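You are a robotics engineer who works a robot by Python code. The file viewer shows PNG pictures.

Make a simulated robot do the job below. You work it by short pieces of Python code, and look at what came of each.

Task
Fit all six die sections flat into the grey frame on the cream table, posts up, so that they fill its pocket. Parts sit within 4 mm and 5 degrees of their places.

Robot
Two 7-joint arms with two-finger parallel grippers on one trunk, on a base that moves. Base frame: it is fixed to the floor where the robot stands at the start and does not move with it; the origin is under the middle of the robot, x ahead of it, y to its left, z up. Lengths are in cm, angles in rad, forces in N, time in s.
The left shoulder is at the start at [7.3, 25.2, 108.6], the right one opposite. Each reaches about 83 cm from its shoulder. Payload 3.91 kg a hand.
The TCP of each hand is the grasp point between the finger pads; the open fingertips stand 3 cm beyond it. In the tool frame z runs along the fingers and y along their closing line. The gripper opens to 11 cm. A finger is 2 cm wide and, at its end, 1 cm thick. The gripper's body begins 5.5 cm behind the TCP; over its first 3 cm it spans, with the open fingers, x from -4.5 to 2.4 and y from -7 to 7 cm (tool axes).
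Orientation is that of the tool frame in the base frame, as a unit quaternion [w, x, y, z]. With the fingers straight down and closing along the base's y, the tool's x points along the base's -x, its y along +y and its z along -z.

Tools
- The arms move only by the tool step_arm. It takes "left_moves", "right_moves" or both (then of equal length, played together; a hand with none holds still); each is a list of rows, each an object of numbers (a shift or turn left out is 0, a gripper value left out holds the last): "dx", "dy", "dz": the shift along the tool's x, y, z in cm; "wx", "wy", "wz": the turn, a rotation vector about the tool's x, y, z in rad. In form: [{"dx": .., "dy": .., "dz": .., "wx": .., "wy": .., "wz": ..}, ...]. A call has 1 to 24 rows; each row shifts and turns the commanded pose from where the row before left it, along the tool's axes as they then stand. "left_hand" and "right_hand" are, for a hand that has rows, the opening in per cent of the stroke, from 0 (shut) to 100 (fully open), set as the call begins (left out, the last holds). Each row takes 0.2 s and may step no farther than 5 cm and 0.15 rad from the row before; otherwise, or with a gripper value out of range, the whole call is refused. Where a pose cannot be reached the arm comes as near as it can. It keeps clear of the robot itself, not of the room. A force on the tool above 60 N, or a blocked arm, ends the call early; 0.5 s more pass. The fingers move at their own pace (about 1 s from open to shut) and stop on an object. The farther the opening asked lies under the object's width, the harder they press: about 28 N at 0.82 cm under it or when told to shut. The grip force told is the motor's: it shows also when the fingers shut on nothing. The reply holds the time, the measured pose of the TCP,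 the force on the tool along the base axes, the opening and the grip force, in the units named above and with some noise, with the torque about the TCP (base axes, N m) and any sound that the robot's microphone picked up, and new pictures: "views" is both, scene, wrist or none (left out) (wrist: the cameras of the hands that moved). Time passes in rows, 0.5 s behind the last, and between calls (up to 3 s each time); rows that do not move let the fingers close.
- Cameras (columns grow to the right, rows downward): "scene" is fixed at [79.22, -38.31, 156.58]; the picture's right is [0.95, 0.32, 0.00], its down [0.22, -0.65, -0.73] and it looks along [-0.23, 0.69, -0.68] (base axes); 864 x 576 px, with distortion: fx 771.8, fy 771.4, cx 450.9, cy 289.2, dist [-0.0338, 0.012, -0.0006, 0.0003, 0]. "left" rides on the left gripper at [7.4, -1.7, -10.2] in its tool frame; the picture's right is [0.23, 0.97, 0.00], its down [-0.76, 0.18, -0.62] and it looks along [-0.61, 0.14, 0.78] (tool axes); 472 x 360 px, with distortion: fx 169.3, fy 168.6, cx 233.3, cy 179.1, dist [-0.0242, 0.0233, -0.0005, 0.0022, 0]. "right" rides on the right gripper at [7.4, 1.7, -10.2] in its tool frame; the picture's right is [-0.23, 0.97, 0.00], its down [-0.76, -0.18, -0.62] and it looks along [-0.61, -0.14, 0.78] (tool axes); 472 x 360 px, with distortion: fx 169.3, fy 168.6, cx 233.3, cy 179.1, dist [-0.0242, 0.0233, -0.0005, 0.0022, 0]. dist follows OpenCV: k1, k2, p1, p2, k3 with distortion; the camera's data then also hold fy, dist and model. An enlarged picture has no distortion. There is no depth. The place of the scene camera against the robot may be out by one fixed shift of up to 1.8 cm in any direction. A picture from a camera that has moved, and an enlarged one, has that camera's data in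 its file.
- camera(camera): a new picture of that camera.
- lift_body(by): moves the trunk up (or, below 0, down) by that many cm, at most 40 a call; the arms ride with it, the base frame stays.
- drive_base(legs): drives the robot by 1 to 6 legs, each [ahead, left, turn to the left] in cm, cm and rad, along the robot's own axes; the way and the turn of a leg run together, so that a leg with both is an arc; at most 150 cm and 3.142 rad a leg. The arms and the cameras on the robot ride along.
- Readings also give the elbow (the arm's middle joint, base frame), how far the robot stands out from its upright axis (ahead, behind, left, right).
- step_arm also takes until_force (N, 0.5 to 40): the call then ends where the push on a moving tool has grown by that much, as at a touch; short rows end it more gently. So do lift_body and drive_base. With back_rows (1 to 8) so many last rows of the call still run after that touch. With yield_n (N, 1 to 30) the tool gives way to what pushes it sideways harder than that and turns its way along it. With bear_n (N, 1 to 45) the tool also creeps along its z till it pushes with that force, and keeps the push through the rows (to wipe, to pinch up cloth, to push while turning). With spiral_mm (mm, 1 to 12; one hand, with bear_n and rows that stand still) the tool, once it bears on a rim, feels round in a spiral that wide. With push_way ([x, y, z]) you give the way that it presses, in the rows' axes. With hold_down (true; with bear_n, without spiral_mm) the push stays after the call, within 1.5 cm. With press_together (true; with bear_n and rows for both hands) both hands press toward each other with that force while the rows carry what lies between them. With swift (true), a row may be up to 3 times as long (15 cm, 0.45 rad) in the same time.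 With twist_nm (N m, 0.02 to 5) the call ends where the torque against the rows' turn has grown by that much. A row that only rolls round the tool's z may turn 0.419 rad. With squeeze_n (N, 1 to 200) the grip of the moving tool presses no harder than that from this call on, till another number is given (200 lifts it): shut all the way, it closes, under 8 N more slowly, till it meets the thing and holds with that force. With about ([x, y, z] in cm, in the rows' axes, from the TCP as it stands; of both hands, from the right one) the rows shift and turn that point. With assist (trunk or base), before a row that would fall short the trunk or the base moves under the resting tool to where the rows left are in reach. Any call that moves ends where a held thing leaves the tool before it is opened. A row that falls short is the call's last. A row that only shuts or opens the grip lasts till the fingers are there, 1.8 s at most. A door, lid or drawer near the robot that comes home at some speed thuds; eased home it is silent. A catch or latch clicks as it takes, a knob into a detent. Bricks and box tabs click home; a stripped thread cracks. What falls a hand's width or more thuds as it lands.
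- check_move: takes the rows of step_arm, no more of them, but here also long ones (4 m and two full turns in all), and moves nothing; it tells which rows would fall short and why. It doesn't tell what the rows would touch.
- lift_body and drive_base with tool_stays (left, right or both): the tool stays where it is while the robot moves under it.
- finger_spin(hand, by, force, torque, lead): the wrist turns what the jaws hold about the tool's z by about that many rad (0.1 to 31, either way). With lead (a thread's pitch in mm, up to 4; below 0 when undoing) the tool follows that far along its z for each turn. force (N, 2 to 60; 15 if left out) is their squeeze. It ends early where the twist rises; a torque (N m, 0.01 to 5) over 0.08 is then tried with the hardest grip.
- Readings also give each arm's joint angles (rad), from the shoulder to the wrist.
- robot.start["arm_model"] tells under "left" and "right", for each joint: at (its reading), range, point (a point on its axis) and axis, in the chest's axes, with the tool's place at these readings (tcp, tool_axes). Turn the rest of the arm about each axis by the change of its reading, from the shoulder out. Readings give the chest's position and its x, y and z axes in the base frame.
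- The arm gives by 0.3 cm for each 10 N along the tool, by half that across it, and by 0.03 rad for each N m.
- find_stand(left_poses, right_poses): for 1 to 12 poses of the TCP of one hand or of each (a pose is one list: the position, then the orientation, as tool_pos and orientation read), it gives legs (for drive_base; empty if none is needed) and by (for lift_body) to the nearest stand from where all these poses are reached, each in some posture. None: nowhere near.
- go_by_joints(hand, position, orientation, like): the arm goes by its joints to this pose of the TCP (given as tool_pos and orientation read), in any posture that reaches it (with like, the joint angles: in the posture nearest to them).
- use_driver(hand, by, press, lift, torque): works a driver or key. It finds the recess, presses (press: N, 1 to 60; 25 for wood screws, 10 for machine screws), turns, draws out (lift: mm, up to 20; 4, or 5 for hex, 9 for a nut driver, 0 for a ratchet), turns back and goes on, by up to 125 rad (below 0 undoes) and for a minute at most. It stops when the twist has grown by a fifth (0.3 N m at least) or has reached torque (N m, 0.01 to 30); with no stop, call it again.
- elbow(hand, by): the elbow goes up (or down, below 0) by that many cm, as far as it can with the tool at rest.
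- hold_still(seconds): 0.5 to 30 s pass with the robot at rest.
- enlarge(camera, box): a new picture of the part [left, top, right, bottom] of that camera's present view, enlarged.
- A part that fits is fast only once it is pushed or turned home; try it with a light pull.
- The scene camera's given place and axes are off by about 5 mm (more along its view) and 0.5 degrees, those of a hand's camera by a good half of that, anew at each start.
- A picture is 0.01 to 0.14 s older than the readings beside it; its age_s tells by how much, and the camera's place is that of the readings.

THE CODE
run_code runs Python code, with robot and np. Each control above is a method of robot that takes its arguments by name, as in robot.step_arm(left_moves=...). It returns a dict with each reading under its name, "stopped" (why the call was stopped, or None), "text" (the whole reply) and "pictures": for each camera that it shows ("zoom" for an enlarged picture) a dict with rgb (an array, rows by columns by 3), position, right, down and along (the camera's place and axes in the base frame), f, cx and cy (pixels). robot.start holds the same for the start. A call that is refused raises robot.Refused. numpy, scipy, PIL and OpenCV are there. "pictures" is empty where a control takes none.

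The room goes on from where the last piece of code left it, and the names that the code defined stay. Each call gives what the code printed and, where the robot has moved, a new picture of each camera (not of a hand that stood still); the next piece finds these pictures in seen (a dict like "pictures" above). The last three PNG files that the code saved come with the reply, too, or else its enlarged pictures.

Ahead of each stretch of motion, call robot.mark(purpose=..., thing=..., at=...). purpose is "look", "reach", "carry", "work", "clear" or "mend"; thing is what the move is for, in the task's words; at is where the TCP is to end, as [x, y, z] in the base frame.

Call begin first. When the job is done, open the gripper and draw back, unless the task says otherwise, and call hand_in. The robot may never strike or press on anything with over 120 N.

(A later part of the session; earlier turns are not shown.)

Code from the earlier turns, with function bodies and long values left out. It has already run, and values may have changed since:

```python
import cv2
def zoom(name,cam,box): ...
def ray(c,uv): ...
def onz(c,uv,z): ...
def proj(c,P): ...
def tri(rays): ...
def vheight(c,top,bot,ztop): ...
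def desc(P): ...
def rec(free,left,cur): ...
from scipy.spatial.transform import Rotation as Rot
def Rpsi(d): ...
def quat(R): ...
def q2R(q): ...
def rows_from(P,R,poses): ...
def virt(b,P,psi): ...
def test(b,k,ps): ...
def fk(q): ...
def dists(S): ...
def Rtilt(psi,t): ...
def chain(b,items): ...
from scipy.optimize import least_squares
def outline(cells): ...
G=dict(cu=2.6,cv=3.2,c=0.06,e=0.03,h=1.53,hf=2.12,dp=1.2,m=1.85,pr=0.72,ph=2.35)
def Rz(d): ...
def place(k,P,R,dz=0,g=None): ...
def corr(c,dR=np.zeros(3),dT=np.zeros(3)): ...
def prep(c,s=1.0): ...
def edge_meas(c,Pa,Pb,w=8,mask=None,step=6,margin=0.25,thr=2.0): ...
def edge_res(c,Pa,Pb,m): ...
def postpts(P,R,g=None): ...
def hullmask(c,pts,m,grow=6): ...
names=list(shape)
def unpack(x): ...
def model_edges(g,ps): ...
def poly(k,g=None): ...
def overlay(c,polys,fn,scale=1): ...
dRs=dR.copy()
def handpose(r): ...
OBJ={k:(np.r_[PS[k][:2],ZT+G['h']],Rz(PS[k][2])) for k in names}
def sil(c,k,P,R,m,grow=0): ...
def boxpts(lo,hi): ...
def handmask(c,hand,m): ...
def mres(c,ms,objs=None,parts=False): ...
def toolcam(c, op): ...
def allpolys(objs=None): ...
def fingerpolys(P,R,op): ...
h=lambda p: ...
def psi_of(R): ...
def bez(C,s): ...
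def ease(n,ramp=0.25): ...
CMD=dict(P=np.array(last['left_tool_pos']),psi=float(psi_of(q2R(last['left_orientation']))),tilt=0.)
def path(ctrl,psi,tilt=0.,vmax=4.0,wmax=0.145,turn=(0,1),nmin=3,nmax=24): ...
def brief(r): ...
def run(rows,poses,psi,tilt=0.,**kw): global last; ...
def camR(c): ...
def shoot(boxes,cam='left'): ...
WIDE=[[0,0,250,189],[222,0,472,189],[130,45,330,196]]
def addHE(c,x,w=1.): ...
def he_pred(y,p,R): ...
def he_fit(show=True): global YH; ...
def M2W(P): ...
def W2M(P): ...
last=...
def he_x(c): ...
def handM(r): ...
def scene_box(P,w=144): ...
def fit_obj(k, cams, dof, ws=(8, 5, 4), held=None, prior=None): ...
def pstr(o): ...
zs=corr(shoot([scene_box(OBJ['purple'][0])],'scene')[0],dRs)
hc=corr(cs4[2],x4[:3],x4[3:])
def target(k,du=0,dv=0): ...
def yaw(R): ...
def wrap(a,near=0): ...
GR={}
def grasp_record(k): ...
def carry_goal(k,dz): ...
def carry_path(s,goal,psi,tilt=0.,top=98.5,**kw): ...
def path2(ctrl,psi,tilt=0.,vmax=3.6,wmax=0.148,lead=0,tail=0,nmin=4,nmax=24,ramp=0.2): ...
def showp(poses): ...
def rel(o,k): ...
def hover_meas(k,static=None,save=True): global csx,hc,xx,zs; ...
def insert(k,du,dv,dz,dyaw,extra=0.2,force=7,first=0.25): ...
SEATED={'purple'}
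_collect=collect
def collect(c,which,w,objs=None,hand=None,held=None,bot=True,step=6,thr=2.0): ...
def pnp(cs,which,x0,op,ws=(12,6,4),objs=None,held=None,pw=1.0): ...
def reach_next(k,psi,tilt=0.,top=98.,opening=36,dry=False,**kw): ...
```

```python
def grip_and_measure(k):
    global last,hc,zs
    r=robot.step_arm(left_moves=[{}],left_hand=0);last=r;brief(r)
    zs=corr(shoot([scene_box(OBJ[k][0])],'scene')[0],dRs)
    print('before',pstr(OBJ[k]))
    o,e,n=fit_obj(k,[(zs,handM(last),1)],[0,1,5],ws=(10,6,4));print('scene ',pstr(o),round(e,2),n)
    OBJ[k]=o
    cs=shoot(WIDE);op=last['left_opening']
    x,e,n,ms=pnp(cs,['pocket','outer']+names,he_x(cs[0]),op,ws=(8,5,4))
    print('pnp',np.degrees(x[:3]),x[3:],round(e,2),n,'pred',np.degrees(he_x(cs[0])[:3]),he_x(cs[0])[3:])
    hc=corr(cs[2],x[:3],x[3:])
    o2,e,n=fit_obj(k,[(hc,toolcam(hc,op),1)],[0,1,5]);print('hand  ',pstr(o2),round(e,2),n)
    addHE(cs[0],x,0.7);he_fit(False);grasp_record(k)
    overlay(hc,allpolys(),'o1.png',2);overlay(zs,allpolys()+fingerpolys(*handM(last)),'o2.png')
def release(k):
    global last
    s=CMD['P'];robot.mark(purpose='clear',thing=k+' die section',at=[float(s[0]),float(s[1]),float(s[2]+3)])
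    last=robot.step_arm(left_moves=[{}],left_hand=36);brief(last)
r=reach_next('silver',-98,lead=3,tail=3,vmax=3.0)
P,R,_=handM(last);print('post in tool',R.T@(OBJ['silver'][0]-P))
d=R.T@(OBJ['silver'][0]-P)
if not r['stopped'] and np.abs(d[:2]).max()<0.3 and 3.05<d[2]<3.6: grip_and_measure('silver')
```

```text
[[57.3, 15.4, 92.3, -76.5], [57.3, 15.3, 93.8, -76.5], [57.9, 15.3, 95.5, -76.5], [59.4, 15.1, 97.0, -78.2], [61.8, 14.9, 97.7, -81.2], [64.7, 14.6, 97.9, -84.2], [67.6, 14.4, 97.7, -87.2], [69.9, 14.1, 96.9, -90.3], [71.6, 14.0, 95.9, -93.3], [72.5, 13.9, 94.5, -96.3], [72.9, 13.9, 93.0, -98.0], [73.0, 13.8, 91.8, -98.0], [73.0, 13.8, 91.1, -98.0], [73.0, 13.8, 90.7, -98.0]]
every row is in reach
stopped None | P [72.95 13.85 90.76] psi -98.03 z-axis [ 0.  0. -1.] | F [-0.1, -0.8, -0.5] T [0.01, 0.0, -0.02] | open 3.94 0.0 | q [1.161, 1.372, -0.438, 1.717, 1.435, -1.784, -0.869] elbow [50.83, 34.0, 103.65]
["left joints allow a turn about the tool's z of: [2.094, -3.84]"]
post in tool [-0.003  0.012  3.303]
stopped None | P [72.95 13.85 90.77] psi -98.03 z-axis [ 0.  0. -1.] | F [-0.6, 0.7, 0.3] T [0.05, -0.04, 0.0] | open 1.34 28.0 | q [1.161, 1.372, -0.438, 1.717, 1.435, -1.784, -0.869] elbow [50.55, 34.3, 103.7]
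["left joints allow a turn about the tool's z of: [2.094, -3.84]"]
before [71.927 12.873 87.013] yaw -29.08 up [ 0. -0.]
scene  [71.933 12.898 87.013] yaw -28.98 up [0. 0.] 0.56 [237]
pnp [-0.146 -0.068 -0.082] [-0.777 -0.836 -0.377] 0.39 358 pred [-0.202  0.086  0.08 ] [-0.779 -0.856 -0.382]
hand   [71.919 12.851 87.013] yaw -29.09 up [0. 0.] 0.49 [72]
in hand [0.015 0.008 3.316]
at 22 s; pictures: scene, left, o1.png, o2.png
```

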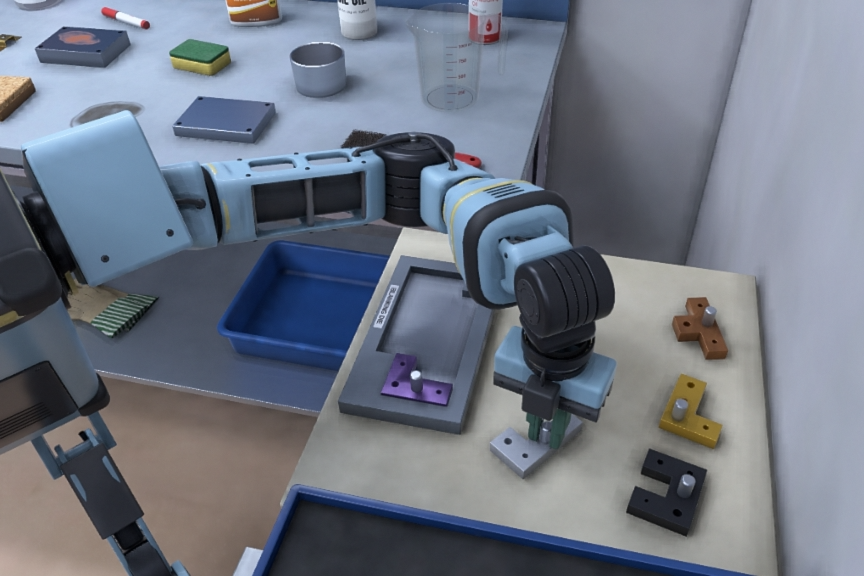

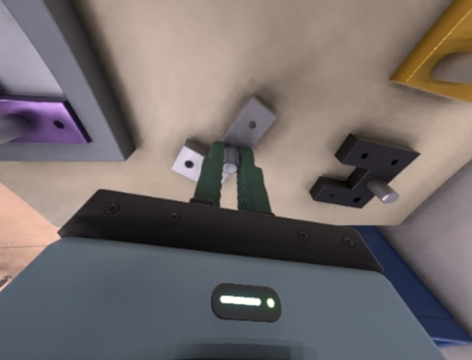

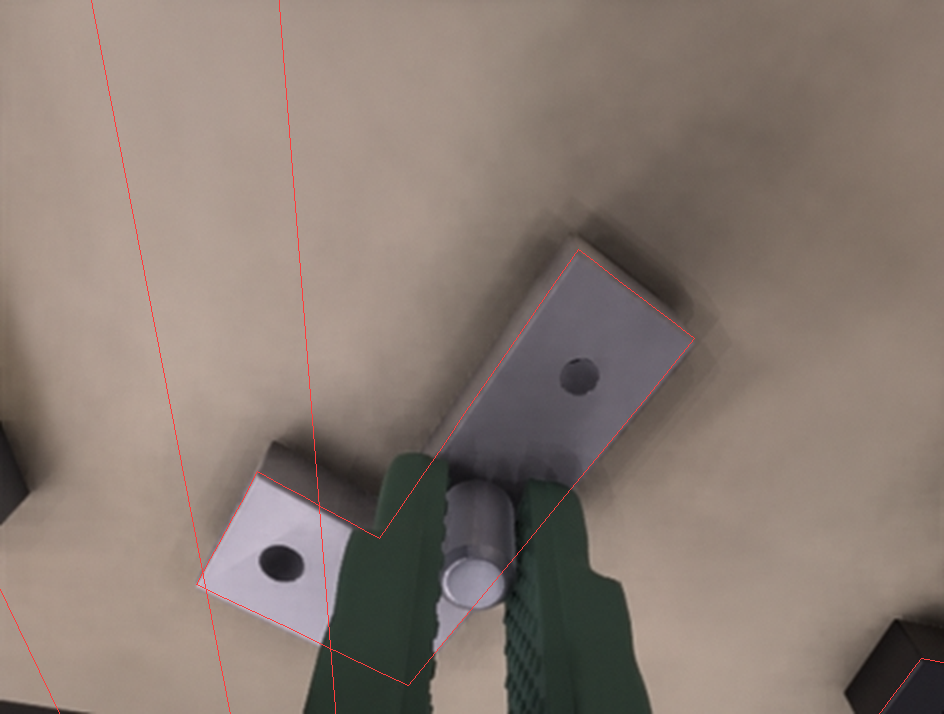

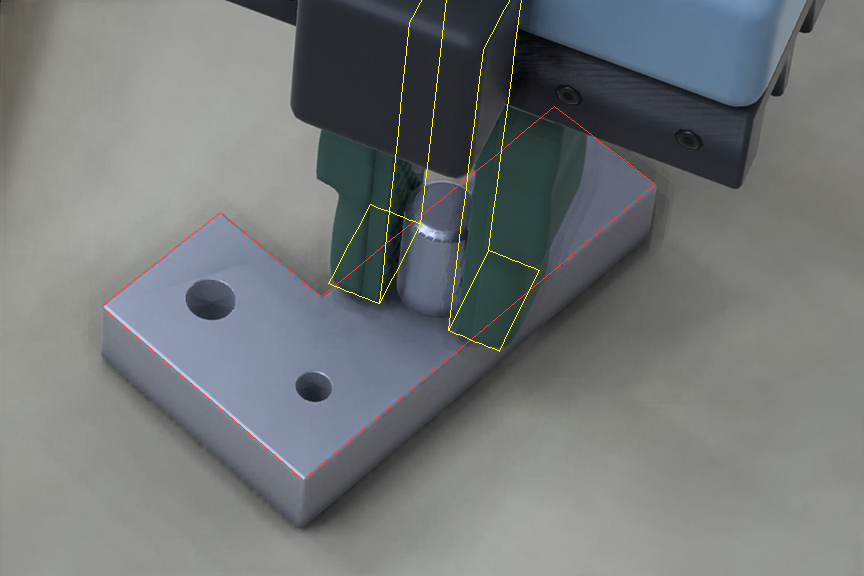

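```python
def seat_meas(k,fn=None):
    z=corr(shoot([scene_box(target(k)[0])],'scene')[0],dRs)
    OBJ[k]=target(k);SEATED.add(k)
    o,e,n=fit_obj(k,[(z,handM(last),1)],[0,1,5],ws=(7,5,4));print(k,rel(o,k),round(e,2),n)
    OBJ[k]=o
    if fn: overlay(z,allpolys(),fn)
    return z
seat_meas('purple','o3.png')
def carry(k,dz=2.05,top=99.,dry=False,tilt=0.,via=None,**kw):
    goal,psi=carry_goal(k,dz);s=CMD['P'].copy()
    ctrl=[[s[0],s[1],top-1],[s[0],s[1],top]]+(via or [])+[[goal[0],goal[1],top+1],[goal[0],goal[1],top],[goal[0],goal[1],goal[2]+2.5],goal]
    rows,poses=path2(ctrl,psi,tilt,ramp=0.25,**kw);showp(poses)
    t=robot.check_move(left_moves=rows)['text'];print(t)
    # least clearance of the carried plate's underside over posts that it passes
    worst=9
    for P,R in poses:
        Pm=W2M(P)+R@GR[k][0];A=place(k,Pm,R@GR[k][1]);zb=Pm[2]-G['h']
        for o in names:
            if o==k: continue
            dd=-cv2.pointPolygonTest(A[:,:2].astype(np.float32),tuple(map(float,OBJ[o][0][:2])),True)-G['pr']
            worst=min(worst,max(dd,zb-OBJ[o][0][2]-G['ph']))
    print('post clearance %.2f'%worst)
    if dry or t!='every row is in reach' or worst<0.6: return None
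    robot.mark(purpose='carry',thing=k+' die section',at=[float(goal[0]),float(goal[1]),float(goal[2]-dz)])
    return run(rows,poses,psi,tilt)
r=carry('silver',lead=3,tail=3,vmax=2.8)
if r is not None: res=hover_meas('silver')
```

```text
purple du 0.009 dv 0.010 dz 0.000 dyaw -0.32 tilt(u,v) [0. 0.] 0.19 [180]
[[73.0, 13.8, 91.5, -98.0], [72.9, 13.9, 93.0, -98.0], [72.6, 14.1, 94.8, -98.0], [71.5, 14.7, 96.6, -95.7], [69.7, 15.8, 97.8, -91.4], [67.5, 17.1, 98.5, -87.2], [65.1, 18.6, 98.7, -82.9], [63.0, 19.8, 98.7, -78.7], [61.3, 20.9, 98.3, -74.4], [60.2, 21.5, 97.6, -70.2], [59.6, 21.9, 96.7, -66.0], [59.4, 22.0, 95.6, -63.6], [59.4, 22.0, 94.7, -63.6], [59.4, 22.0, 94.1, -63.6], [59.4, 22.0, 93.8, -63.6]]
every row is in reach
post clearance 0.90
stopped None | P [59.28 22.07 93.73] psi -63.85 z-axis [-0.003 -0.001 -1.   ] | F [-0.7, 0.2, -3.3] T [0.07, -0.01, 0.0] | open 1.34 28.1 | q [1.309, 2.098, -0.922, 2.19, 1.838, -1.3, -0.325] elbow [36.12, 41.03, 120.09]
["left joints allow a turn about the tool's z of: [2.618, -3.665]"]
by robot  du -0.081 dv 0.036 dz 1.965 dyaw -0.20 tilt(u,v) [ 0.22 -0.08]
pnp [-0.128 -0.109  0.125] [-0.948 -0.544 -0.391] 0.23 662 pred [-0.096  0.007  0.06 ] [-0.866 -0.657 -0.321]
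scene3    du 0.023 dv 0.061 dz 1.965 dyaw -0.38 tilt(u,v) [ 0.22 -0.08] 0.16 [143]
hand3     du 0.050 dv -0.083 dz 1.965 dyaw -0.43 tilt(u,v) [ 0.22 -0.08] 0.57 [68]
hand6     du -0.019 dv 0.193 dz 2.320 dyaw 0.07 tilt(u,v) [ 2.64 -0.5 ] 0.13 [60]
both4     du 0.044 dv -0.037 dz 2.080 dyaw -0.30 tilt(u,v) [ 0.22 -0.08] 0.3 [69, 139]
both6     du 0.045 dv -0.038 dz 2.076 dyaw -0.31 tilt(u,v) [ 0.24 -0.  ] 0.29 [69, 141]
at 25 s; pictures: scene, left, o3.png, o1.png, o2.png
```

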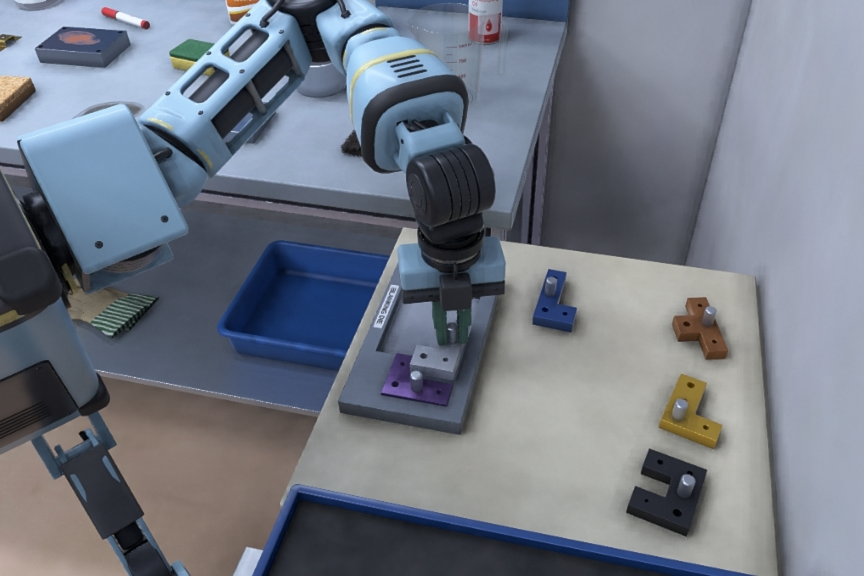

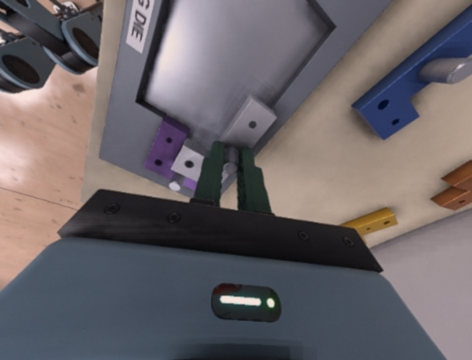

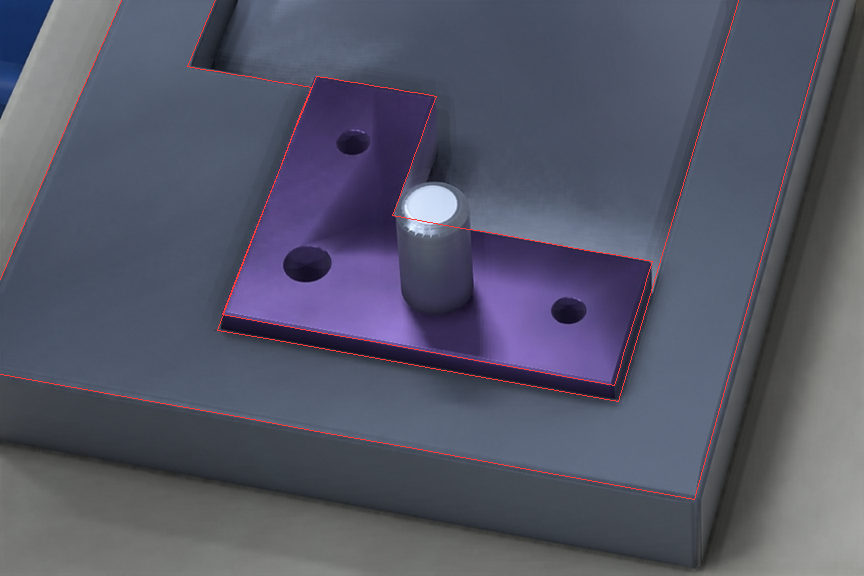

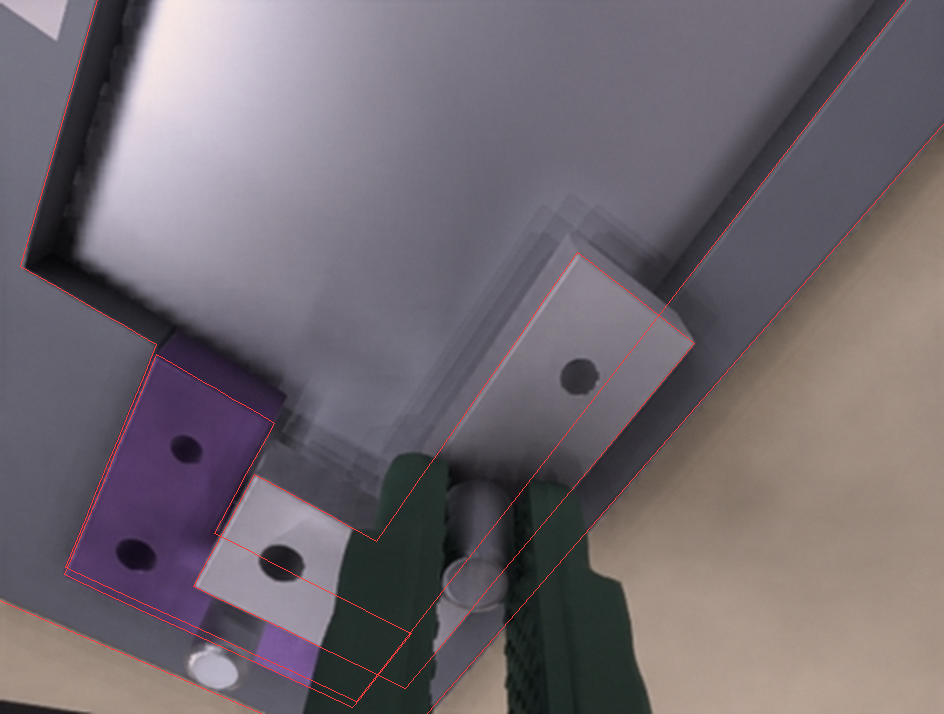

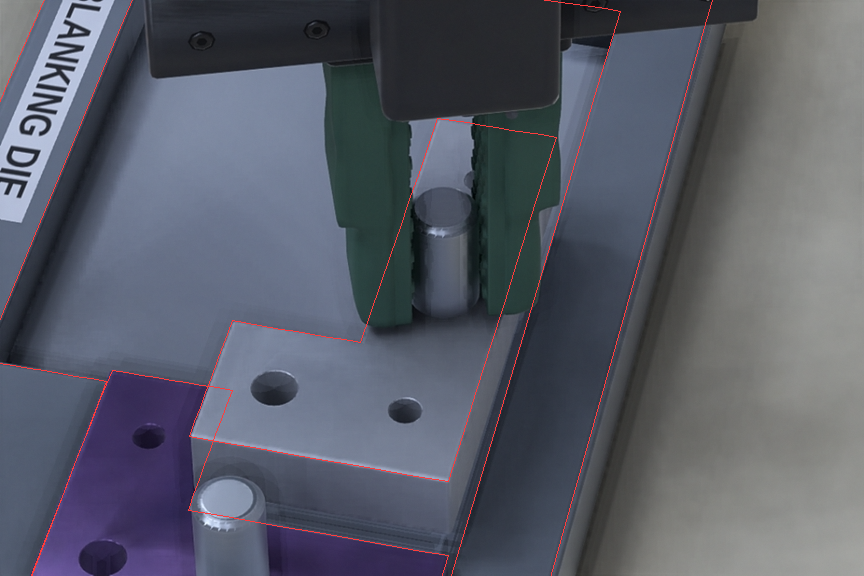

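```python
addHE(csx[0],xx,1.0);he_fit(False)
def seated_check(k):
    SEATED.add(k);z=corr(shoot([scene_box(target(k)[0])],'scene')[0],dRs)
    P,R,op=handM(last);print('by robot',rel((P+R@GR[k][0],R@GR[k][1]),k))
    OBJ[k]=target(k)
    o,e,n=fit_obj(k,[(z,handM(last),1)],[0,1,5],ws=(6,5,4));print('scene',rel(o,k),round(e,2),n)
    overlay(z,allpolys(),'o2.png')
r=insert('silver',0.03,-0.03,2.03,-0.3,extra=0.25)
seated_check('silver')
```

```text
stopped None | P [59.28 22.1  91.68] psi -63.34 z-axis [ 0.002 -0.001 -1.   ] | F [-0.5, 0.3, 0.4] T [0.13, -0.02, 0.08] | open 1.34 28.0 | q [1.29, 2.08, -0.969, 2.197, 1.792, -1.244, -0.3] elbow [37.14, 41.15, 119.79]
["left joints allow a turn about the tool's z of: [2.618, -3.665]"]
sank 2.05 of 2.03
by robot du -0.080 dv 0.077 dz -0.122 dyaw 0.35 tilt(u,v) [-0.04 -0.02]
scene du 0.052 dv -0.019 dz 0.000 dyaw 0.14 tilt(u,v) [0. 0.] 0.18 [99]
at 27 s; pictures: scene, left, o2.png
```

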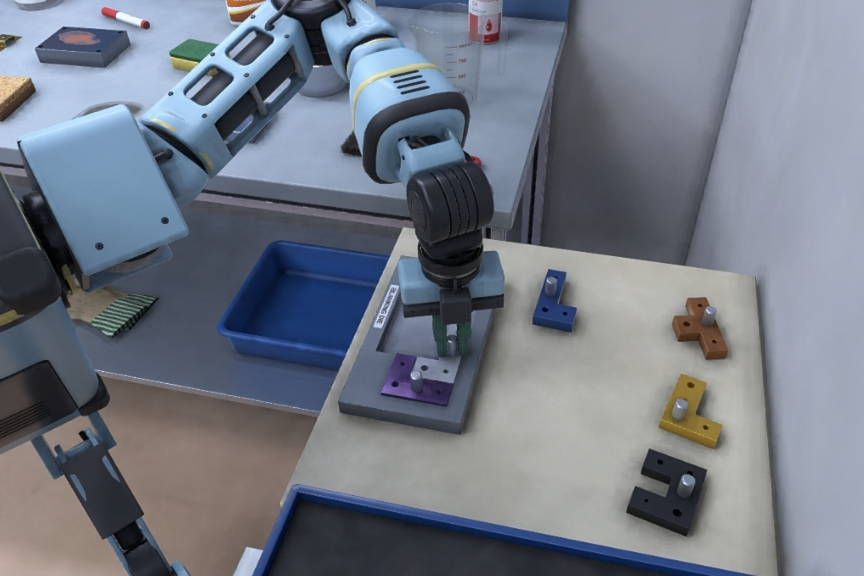

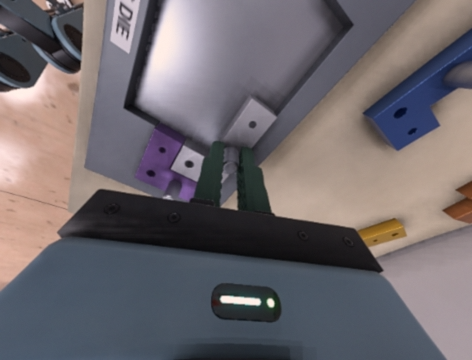

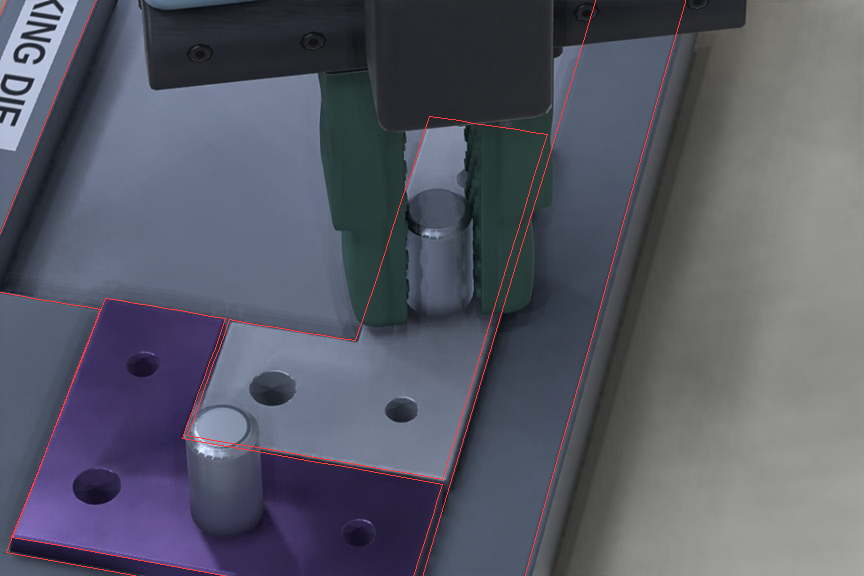

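```python
def pick(k,psi,tilt=0.,**kw):
    r=reach_next(k,psi,tilt,**kw)
    if r is None: return
    P,R,_=handM(last);d=R.T@(OBJ[k][0]-P);print('post in tool',d)
    if not r['stopped'] and (tilt or (np.abs(d[:2]).max()<0.3 and 3.05<d[2]<3.6)): grip_and_measure(k)
pick('blue',-68,lead=3,tail=3,vmax=3.0)
```

```text
[[59.3, 22.1, 92.2, -63.3], [59.3, 22.1, 93.5, -63.3], [59.6, 22.5, 95.2, -63.3], [60.2, 23.6, 96.7, -63.6], [61.4, 25.5, 97.6, -64.2], [62.8, 28.0, 97.9, -64.8], [64.3, 30.5, 97.8, -65.4], [65.7, 32.8, 97.4, -66.0], [66.7, 34.6, 96.6, -66.5], [67.4, 35.8, 95.5, -67.1], [67.8, 36.4, 94.2, -67.7], [68.0, 36.7, 92.8, -68.0], [68.0, 36.7, 91.7, -68.0], [68.0, 36.7, 91.1, -68.0], [68.0, 36.7, 90.8, -68.0]]
every row is in reach
stopped None | P [67.98 36.69 90.75] psi -67.83 z-axis [ 0.001 -0.003 -1.   ] | F [0.3, 1.5, -0.4] T [-0.05, -0.03, 0.05] | open 3.94 0.0 | q [1.316, 2.007, -1.115, 1.621, 1.876, -1.279, -0.934] elbow [38.46, 41.26, 117.72]
["left joints allow a turn about the tool's z of: [2.094, -4.538]"]
post in tool [0.032 0.023 3.254]
stopped None | P [67.97 36.68 90.74] psi -67.83 z-axis [ 0.001 -0.003 -1.   ] | F [-0.1, 0.5, -0.4] T [0.0, 0.04, 0.05] | open 1.37 27.6 | q [1.316, 2.007, -1.115, 1.621, 1.876, -1.279, -0.934] elbow [38.46, 41.26, 117.72]
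["left joints allow a turn about the tool's z of: [2.094, -4.538]"]
before [67.041 35.884 87.013] yaw 1.40 up [0. 0.]
scene  [67.067 35.909 87.013] yaw 1.25 up [0. 0.] 0.38 [142]
pnp [-0.07   0.14   0.167] [-0.939 -0.587 -0.528] 0.29 267 pred [-0.123 -0.023  0.075] [-0.794 -0.602 -0.4  ]
hand   [67.024 40.274 87.013] yaw 0.62 up [0. 0.] 0.59 [43]
in hand [0.036 0.105 3.226]
at 32 s; pictures: scene, left, o1.png, o2.png
```

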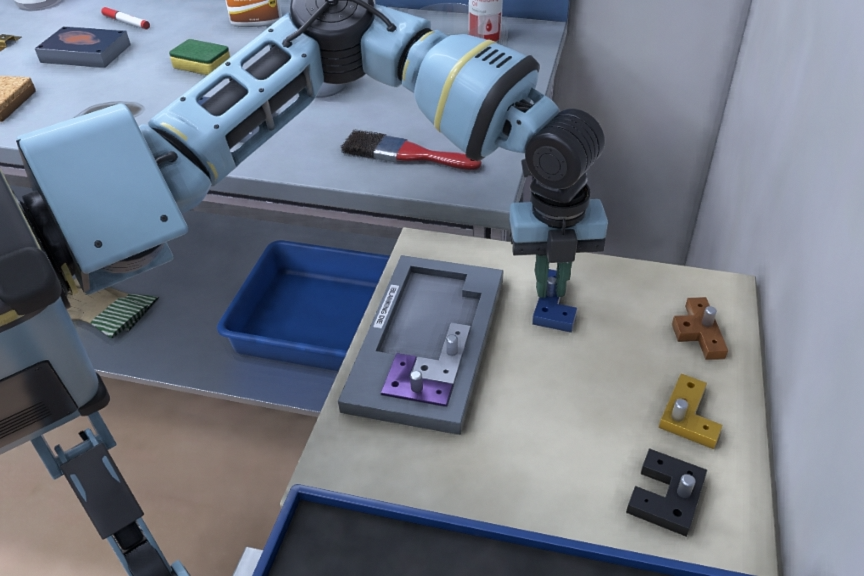

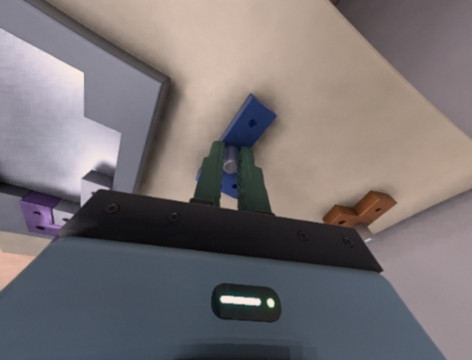

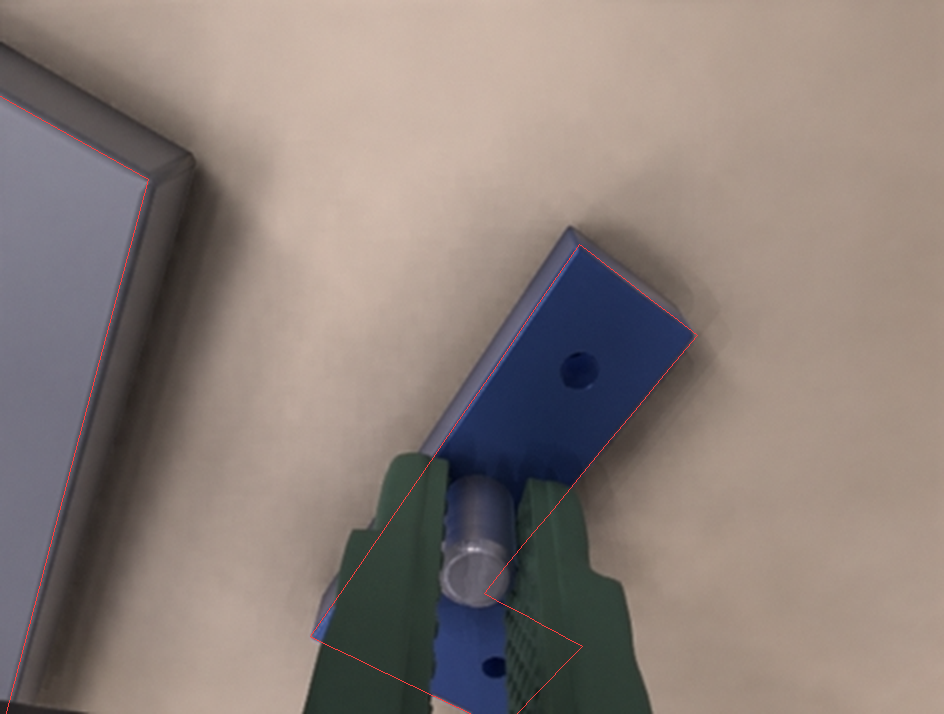

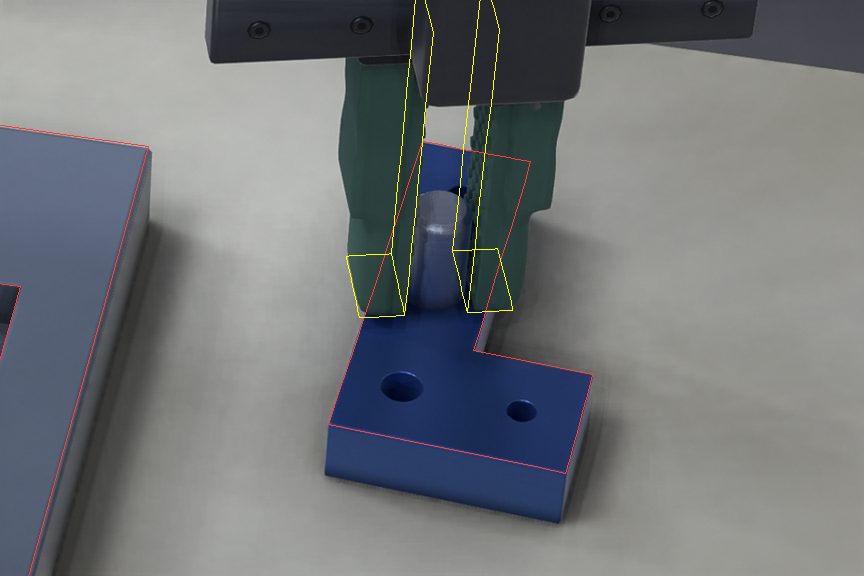

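```python
seat_meas('silver');seat_meas('purple')
GR['blue']=(np.array([0.03,0.04,3.24]),GR['blue'][1])
r=carry('blue',lead=3,tail=3,vmax=2.8,top=98)
if r is not None: res=hover_meas('blue')
```

```text
silver du 0.039 dv -0.028 dz 0.000 dyaw 0.16 tilt(u,v) [0. 0.] 0.36 [176]
purple du 0.009 dv 0.014 dz 0.000 dyaw -0.39 tilt(u,v) [0. 0.] 0.39 [159]
[[68.0, 36.7, 91.2, -68.0], [68.0, 36.7, 92.0, -68.0], [67.9, 36.6, 93.1, -68.0], [67.5, 36.4, 94.3, -67.8], [66.7, 35.7, 95.5, -67.5], [65.2, 34.7, 96.4, -67.2], [63.4, 33.4, 97.1, -66.9], [61.3, 31.8, 97.5, -66.6], [59.1, 30.2, 97.8, -66.2], [57.0, 28.7, 97.9, -65.9], [55.2, 27.3, 97.8, -65.6], [53.7, 26.2, 97.6, -65.3], [52.6, 25.4, 97.2, -65.0], [51.9, 24.9, 96.7, -64.7], [51.5, 24.6, 96.1, -64.3], [51.3, 24.5, 95.4, -64.0], [51.3, 24.5, 94.8, -63.9], [51.3, 24.5, 94.3, -63.9], [51.3, 24.5, 93.9, -63.9], [51.3, 24.5, 93.8, -63.9]]
every row is in reach
post clearance 1.94
stopped None | P [51.22 24.54 93.83] psi -63.85 z-axis [ 0.     0.004 -1.   ] | F [-0.2, -0.5, -3.3] T [0.07, 0.03, -0.02] | open 1.37 28.2 | q [1.419, 2.367, -1.1, 2.426, 1.855, -1.19, -0.386] elbow [27.73, 41.37, 123.71]
["left joints allow a turn about the tool's z of: [2.618, -3.491]"]
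by robot  du -0.060 dv 0.110 dz 2.125 dyaw -0.17 tilt(u,v) [-0.02 -0.42]
pnp [0.007 0.    0.232] [-0.971 -0.633 -0.258] 0.19 287 pred [-0.119 -0.005  0.085] [-0.947 -0.592 -0.33 ]
scene3    du 0.050 dv -0.014 dz 2.125 dyaw 0.22 tilt(u,v) [-0.01 -0.42] 0.41 [148]
numpy/_core/fromnumeric.py:3860: RuntimeWarning: Mean of empty slice.
  return _methods._mean(a, axis=axis, dtype=dtype,
numpy/_core/_methods.py:144: RuntimeWarning: invalid value encountered in scalar divide
  ret = ret.dtype.type(ret / rcount)
hand3     du 0.552 dv 56.784 dz 2.125 dyaw -0.40 tilt(u,v) [-0.02 -0.42] nan [0]
hand6     du -0.490 dv 0.235 dz 3.952 dyaw -3.24 tilt(u,v) [17.5   3.72] 0.17 [37]
both4     du 0.042 dv 0.016 dz 2.091 dyaw 0.22 tilt(u,v) [-0.01 -0.42] 0.39 [41, 148]
both6     du 0.040 dv 0.017 dz 2.100 dyaw 0.23 tilt(u,v) [ 0.42 -0.46] 0.27 [41, 155]
at 36 s; pictures: scene, left, o1.png, o2.png
```

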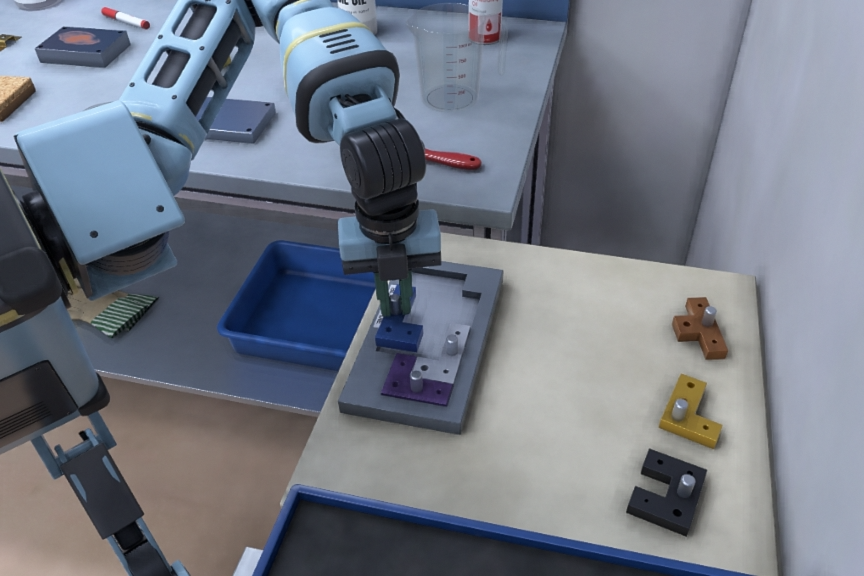

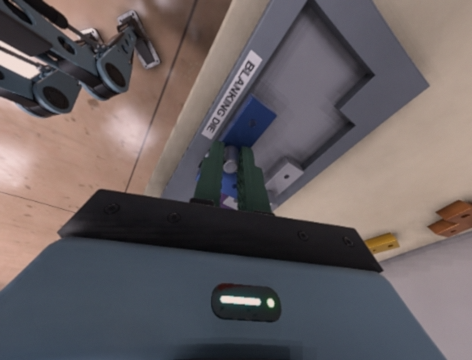

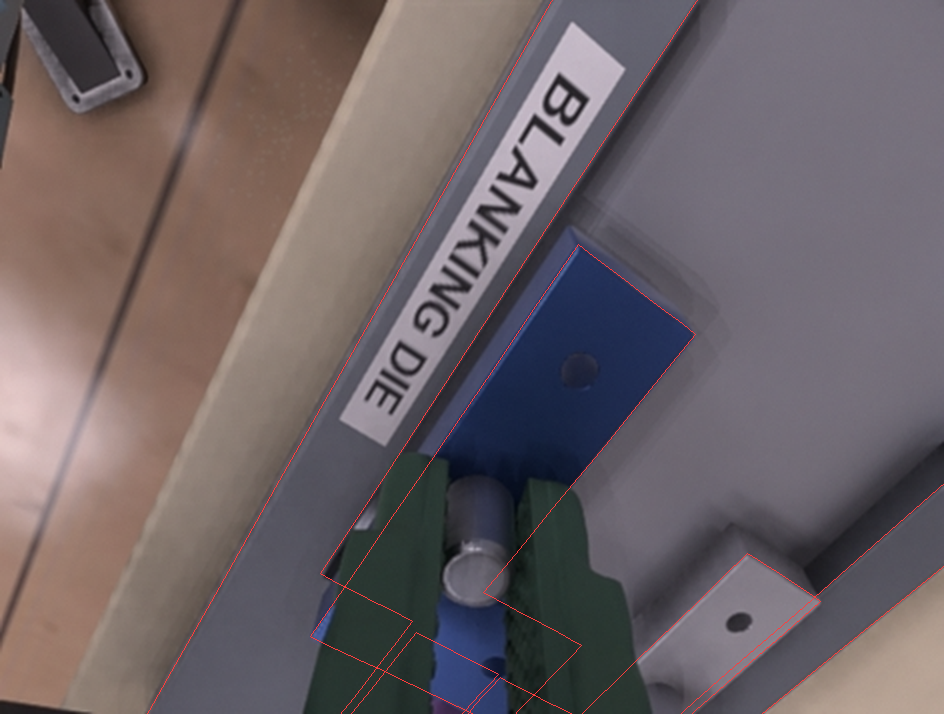

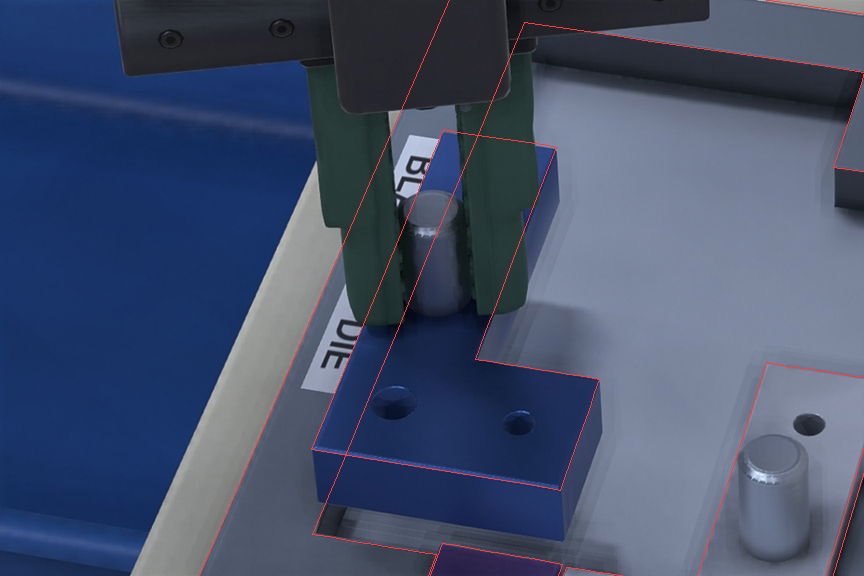

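```python
addHE(csx[0],xx,0.8);he_fit(False)
r=insert('blue',0.05,0.01,2.1,0.15,extra=0.2)
seated_check('blue')
```

```text
stopped stopped in row 8 (left hand): the force on the tool changed by as much as was asked; the commanded pose now lies on the row's line, as far along as the tool got | P [51.15 24.47 91.73] psi -63.85 z-axis [ 0.  0. -1.] | F [0.3, 1.2, -3.7] T [0.01, -0.01, 0.02] | open 1.37 28.0 | q [1.421, 2.334, -1.169, 2.435, 1.784, -1.147, -0.354] elbow [28.62, 41.86, 122.56]
["left joints allow a turn about the tool's z of: [2.618, -3.491]", "stopped in row 8 (left hand): the force on the tool changed by as much as was asked; the commanded pose now lies on the row's line, as far along as the tool got"]
sank 2.10 of 2.10
by robot du -0.151 dv 0.026 dz 0.026 dyaw -0.15 tilt(u,v) [ 0.04 -0.18]
scene du 0.002 dv -0.022 dz 0.000 dyaw 0.18 tilt(u,v) [0. 0.] 0.25 [115]
at 38 s; pictures: scene, left, o2.png
```

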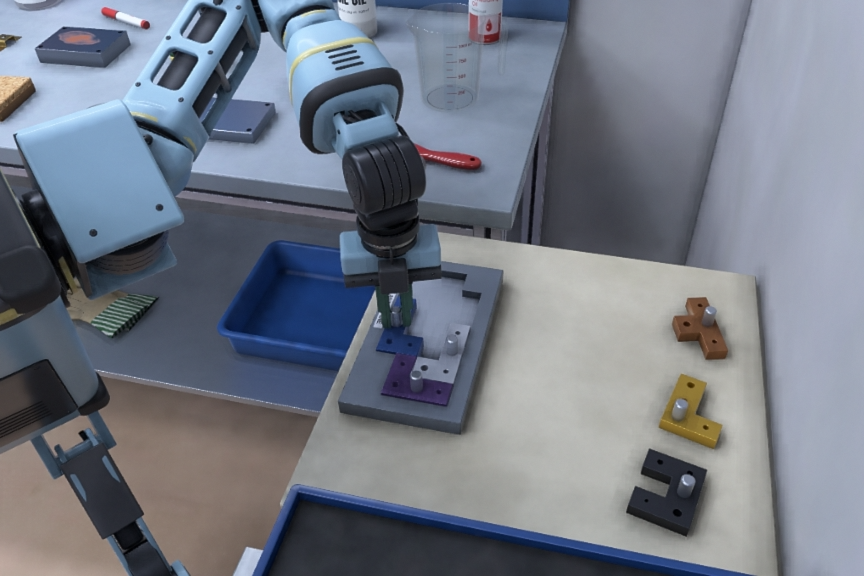

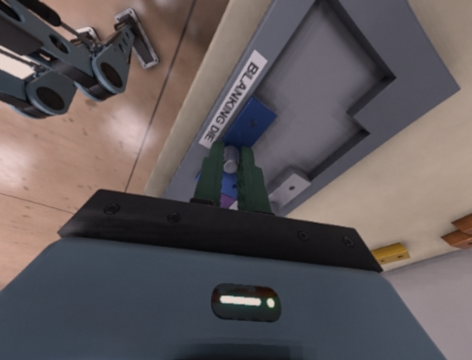

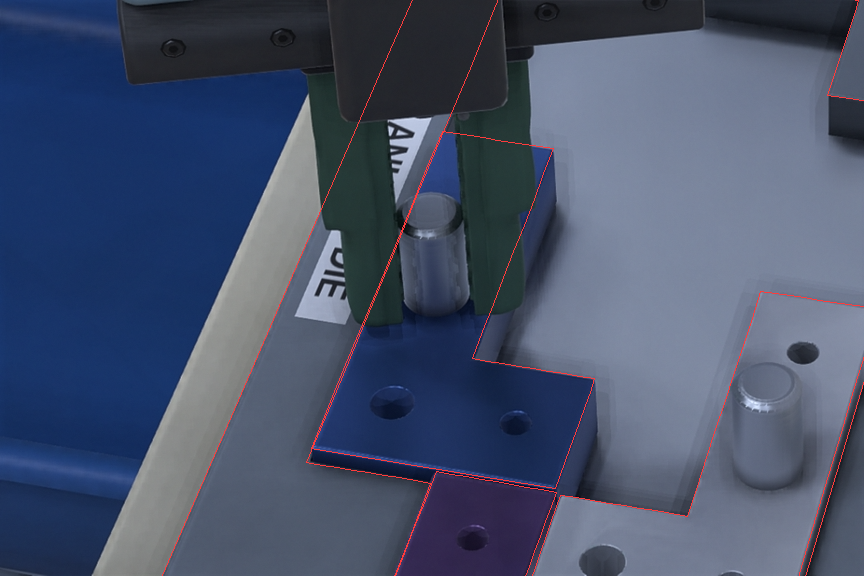

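```python
CP=np.array(last['chest position']);CR=np.array(last['chest axes']).T
def fkW(q):
    p,R,pts=fk(q);return CP+CR@p,CR@R,[CP+CR@x for x in pts]
def jac(q):
    p,R,_=fkW(q);J=np.zeros((6,7))
    for i in range(7):
        d=np.array(q,float);d[i]+=1e-5;p2,R2,_=fkW(d);J[:3,i]=(p2-p)/1e-5/100;J[3:,i]=Rot.from_matrix(R2@R.T).as_rotvec()/1e-5
    return J
def simik(q,poses):
    q=np.array(q,float);E=[]
    for P,R in poses:
        for it in range(4):
            p,Rc,pts=fkW(q);e=np.r_[(P-p)/100,Rot.from_matrix(R@Rc.T).as_rotvec()];q+=np.linalg.pinv(jac(q))@e
        E.append(fkW(q)[2][3])
    return q,np.array(E)
def line(a,pa,b,pb,n=16): return [(np.array(a)+(np.array(b)-a)*s+[0,0,7*np.sin(np.pi*s)],Rpsi(pa+(pb-pa)*s)) for s in np.linspace(0,1,n)]
log=[([0.944,1.974,-0.761,1.744,1.901,-1.21,2.238],[69.49,27.49,90.67],99.8),([1.257,1.937,-0.812,2.325,1.733,-1.344,-0.248],[57.34,15.37,91.81],-76.5),([1.161,1.372,-0.438,1.717,1.435,-1.784,-0.869],[72.95,13.85,90.77],-98),([1.29,2.08,-0.969,2.197,1.792,-1.244,-0.3],[59.28,22.1,91.68],-63.3),([1.316,2.007,-1.115,1.621,1.876,-1.279,-0.934],[67.97,36.68,90.74],-67.8),([1.421,2.334,-1.169,2.435,1.784,-1.147,-0.354],[51.15,24.47,91.73],-63.85)]
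for a,b in zip(log[:-1],log[1:]):
    q,E=simik(a[0],line(a[1],a[2],b[1],b[2]));print(q,E[-1],'| true',b[0],fkW(b[0])[2][3])
for k,ps in [('yellow',4),('black',-80)]:
    q,E=simik(log[-1][0],line(log[-1][1],-63.85,M2W(OBJ[k][0])+[0,0,3.3],ps));print(k,q,E[-1],E[:,2].min())
```

```text
[ 1.272  1.931 -0.829  2.324  1.726 -1.348 -0.246] [ 40.782  40.63  117.161] | true [1.257, 1.937, -0.812, 2.325, 1.733, -1.344, -0.248] [ 40.741  40.57  117.428]
[ 1.214  1.396 -0.522  1.717  1.458 -1.751 -0.866] [ 50.6    34.499 104.6  ] | true [1.161, 1.372, -0.438, 1.717, 1.435, -1.784, -0.869] [ 50.677  34.28  103.882]
[ 1.236  2.101 -0.948  2.203  1.806 -1.204 -0.305] [ 37.036  40.816 121.048] | true [1.29, 2.08, -0.969, 2.197, 1.792, -1.244, -0.3] [ 37.031  41.218 120.059]
[ 1.331  2.004 -1.128  1.626  1.866 -1.283 -0.925] [ 38.521  41.493 117.624] | true [1.316, 2.007, -1.115, 1.621, 1.876, -1.279, -0.934] [ 38.572  41.409 117.832]
[ 1.388  2.346 -1.162  2.438  1.791 -1.117 -0.362] [ 28.778  41.397 123.595] | true [1.421, 2.334, -1.169, 2.435, 1.784, -1.147, -0.354] [ 28.722  41.758 122.862]
yellow [ 1.584  1.025 -0.404  0.878  0.884 -1.895  0.256] [ 56.648  24.583 101.884] 101.43949714437153
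black [ 1.757  0.866 -0.614  0.783  0.904 -1.852 -1.08 ] [ 58.784  18.722 103.089] 101.70609506574081
at 38 s; pictures: none, as the robot has not moved
```

```python
pick('yellow',2,lead=3,tail=3,vmax=4.2,top=99)
```

```text
[[51.2, 24.5, 92.2, -64.0], [51.2, 24.5, 93.0, -64.0], [51.3, 24.5, 94.1, -64.0], [51.7, 24.4, 95.3, -61.6], [52.9, 24.3, 96.6, -57.2], [55.2, 24.1, 97.6, -52.9], [58.2, 23.8, 98.3, -48.5], [61.9, 23.5, 98.7, -44.1], [66.0, 23.2, 98.9, -39.7], [70.2, 22.8, 98.8, -35.4], [74.2, 22.4, 98.5, -31.0], [77.8, 22.1, 98.1, -26.6], [80.7, 21.9, 97.5, -22.3], [83.0, 21.7, 96.7, -17.9], [84.6, 21.5, 95.7, -13.5], [85.6, 21.4, 94.7, -9.1], [86.1, 21.4, 93.6, -4.8], [86.2, 21.4, 92.6, -0.4], [86.3, 21.4, 91.8, 2.0], [86.3, 21.4, 91.3, 2.0], [86.3, 21.4, 91.0, 2.0], [86.3, 21.4, 90.8, 2.0]]
every row is in reach
stopped None | P [86.26 21.38 90.84] psi 1.83 z-axis [-0.     0.002 -1.   ] | F [-0.3, -0.1, -0.6] T [0.02, 0.01, -0.01] | open 3.96 0.2 | q [-0.452, 2.117, 0.417, 0.873, 2.222, -1.311, 0.227] elbow [56.17, 24.75, 116.26]
["left joints allow a turn about the tool's z of: [3.316, -2.967]"]
post in tool [-0.03  -0.026  3.299]
stopped None | P [86.27 21.39 90.85] psi 1.83 z-axis [-0.     0.002 -1.   ] | F [-0.6, -0.6, 0.7] T [-0.01, -0.07, -0.06] | open 1.36 27.8 | q [-0.452, 2.115, 0.417, 0.873, 2.222, -1.311, 0.227] elbow [56.34, 24.74, 116.0]
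["left joints allow a turn about the tool's z of: [3.316, -2.967]"]
before [85.337 20.43  87.013] yaw 79.66 up [0. 0.]
scene  [85.339 20.424 87.013] yaw 79.56 up [0. 0.] 0.5 [128]
pnp [ 0.194 -0.348  0.068] [-1.186 -0.725 -0.58 ] 0.41 423 pred [0.079 0.099 0.102] [-1.08  -0.744 -0.421]
hand   [85.379 20.411 87.013] yaw 79.74 up [0. 0.] 0.23 [68]
in hand [-0.041 -0.052  3.301]
at 45 s; pictures: scene, left, o1.png, o2.png
```

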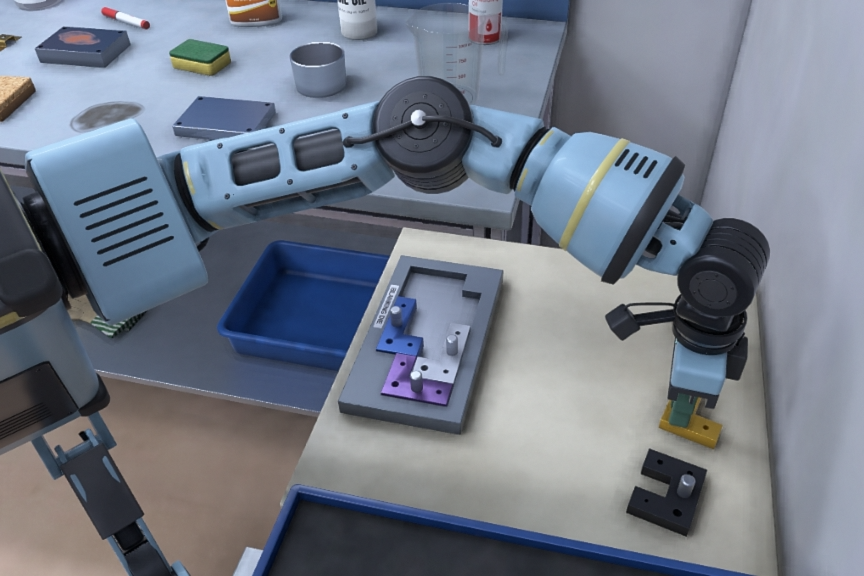

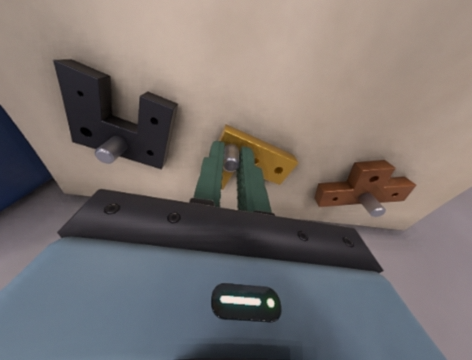

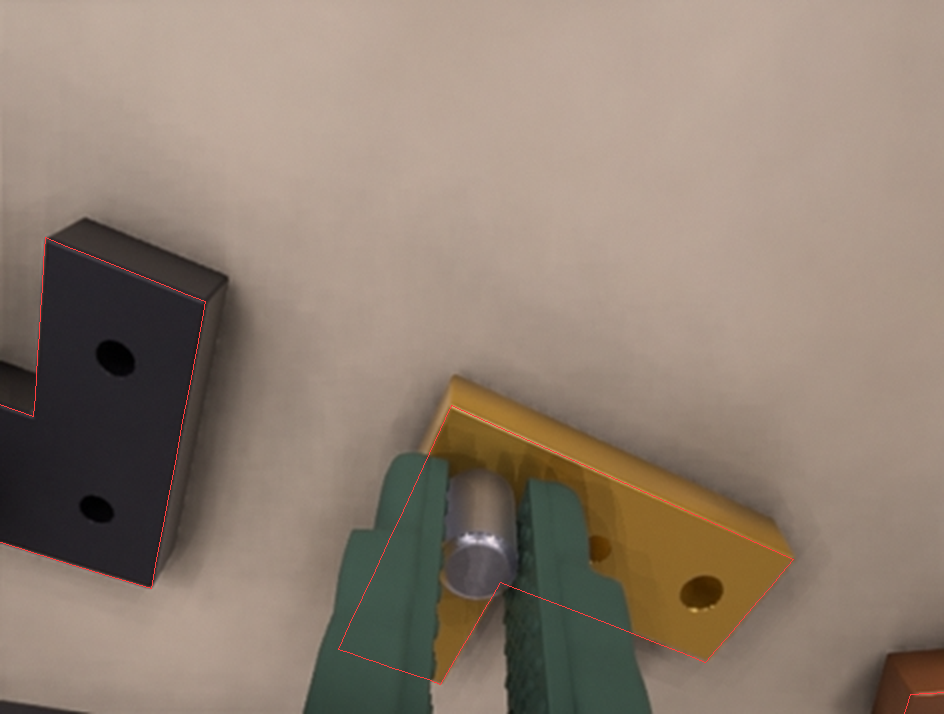

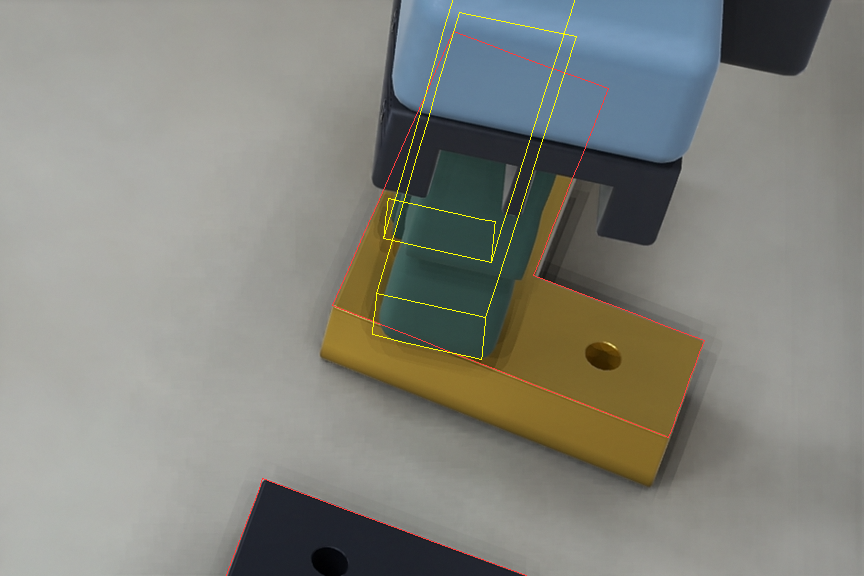

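```python
for k in ('blue','silver','purple'): seat_meas(k)
r=carry('yellow',lead=3,tail=3,vmax=4.0,top=99.5)
if r is not None: res=hover_meas('yellow')
```

```text
blue du 0.011 dv -0.014 dz 0.000 dyaw 0.27 tilt(u,v) [0. 0.] 0.32 [146]
silver du 0.036 dv -0.025 dz 0.000 dyaw 0.23 tilt(u,v) [0. 0.] 0.41 [175]
purple du 0.010 dv 0.005 dz 0.000 dyaw -0.25 tilt(u,v) [0. 0.] 0.21 [134]
Traceback (most recent call last):
  File "code40", line 3, in <module>
    r=carry('yellow',lead=3,tail=3,vmax=4.0,top=99.5)
  File "code33", line 13, in carry
    rows,poses=path2(ctrl,psi,tilt,ramp=0.25,**kw);showp(poses)
               ~~~~~^^^^^^^^^^^^^^^^^^^^^^^^^^^^^^
  File "code27", line 11, in path2
    raise ValueError(('too long',dm,wm))
ValueError: ('too long', np.float64(4.137819774642296), np.float64(0.07569826298242194))
at 45 s; pictures: 124_zoom.png, 125_zoom.png, 126_zoom.png
```

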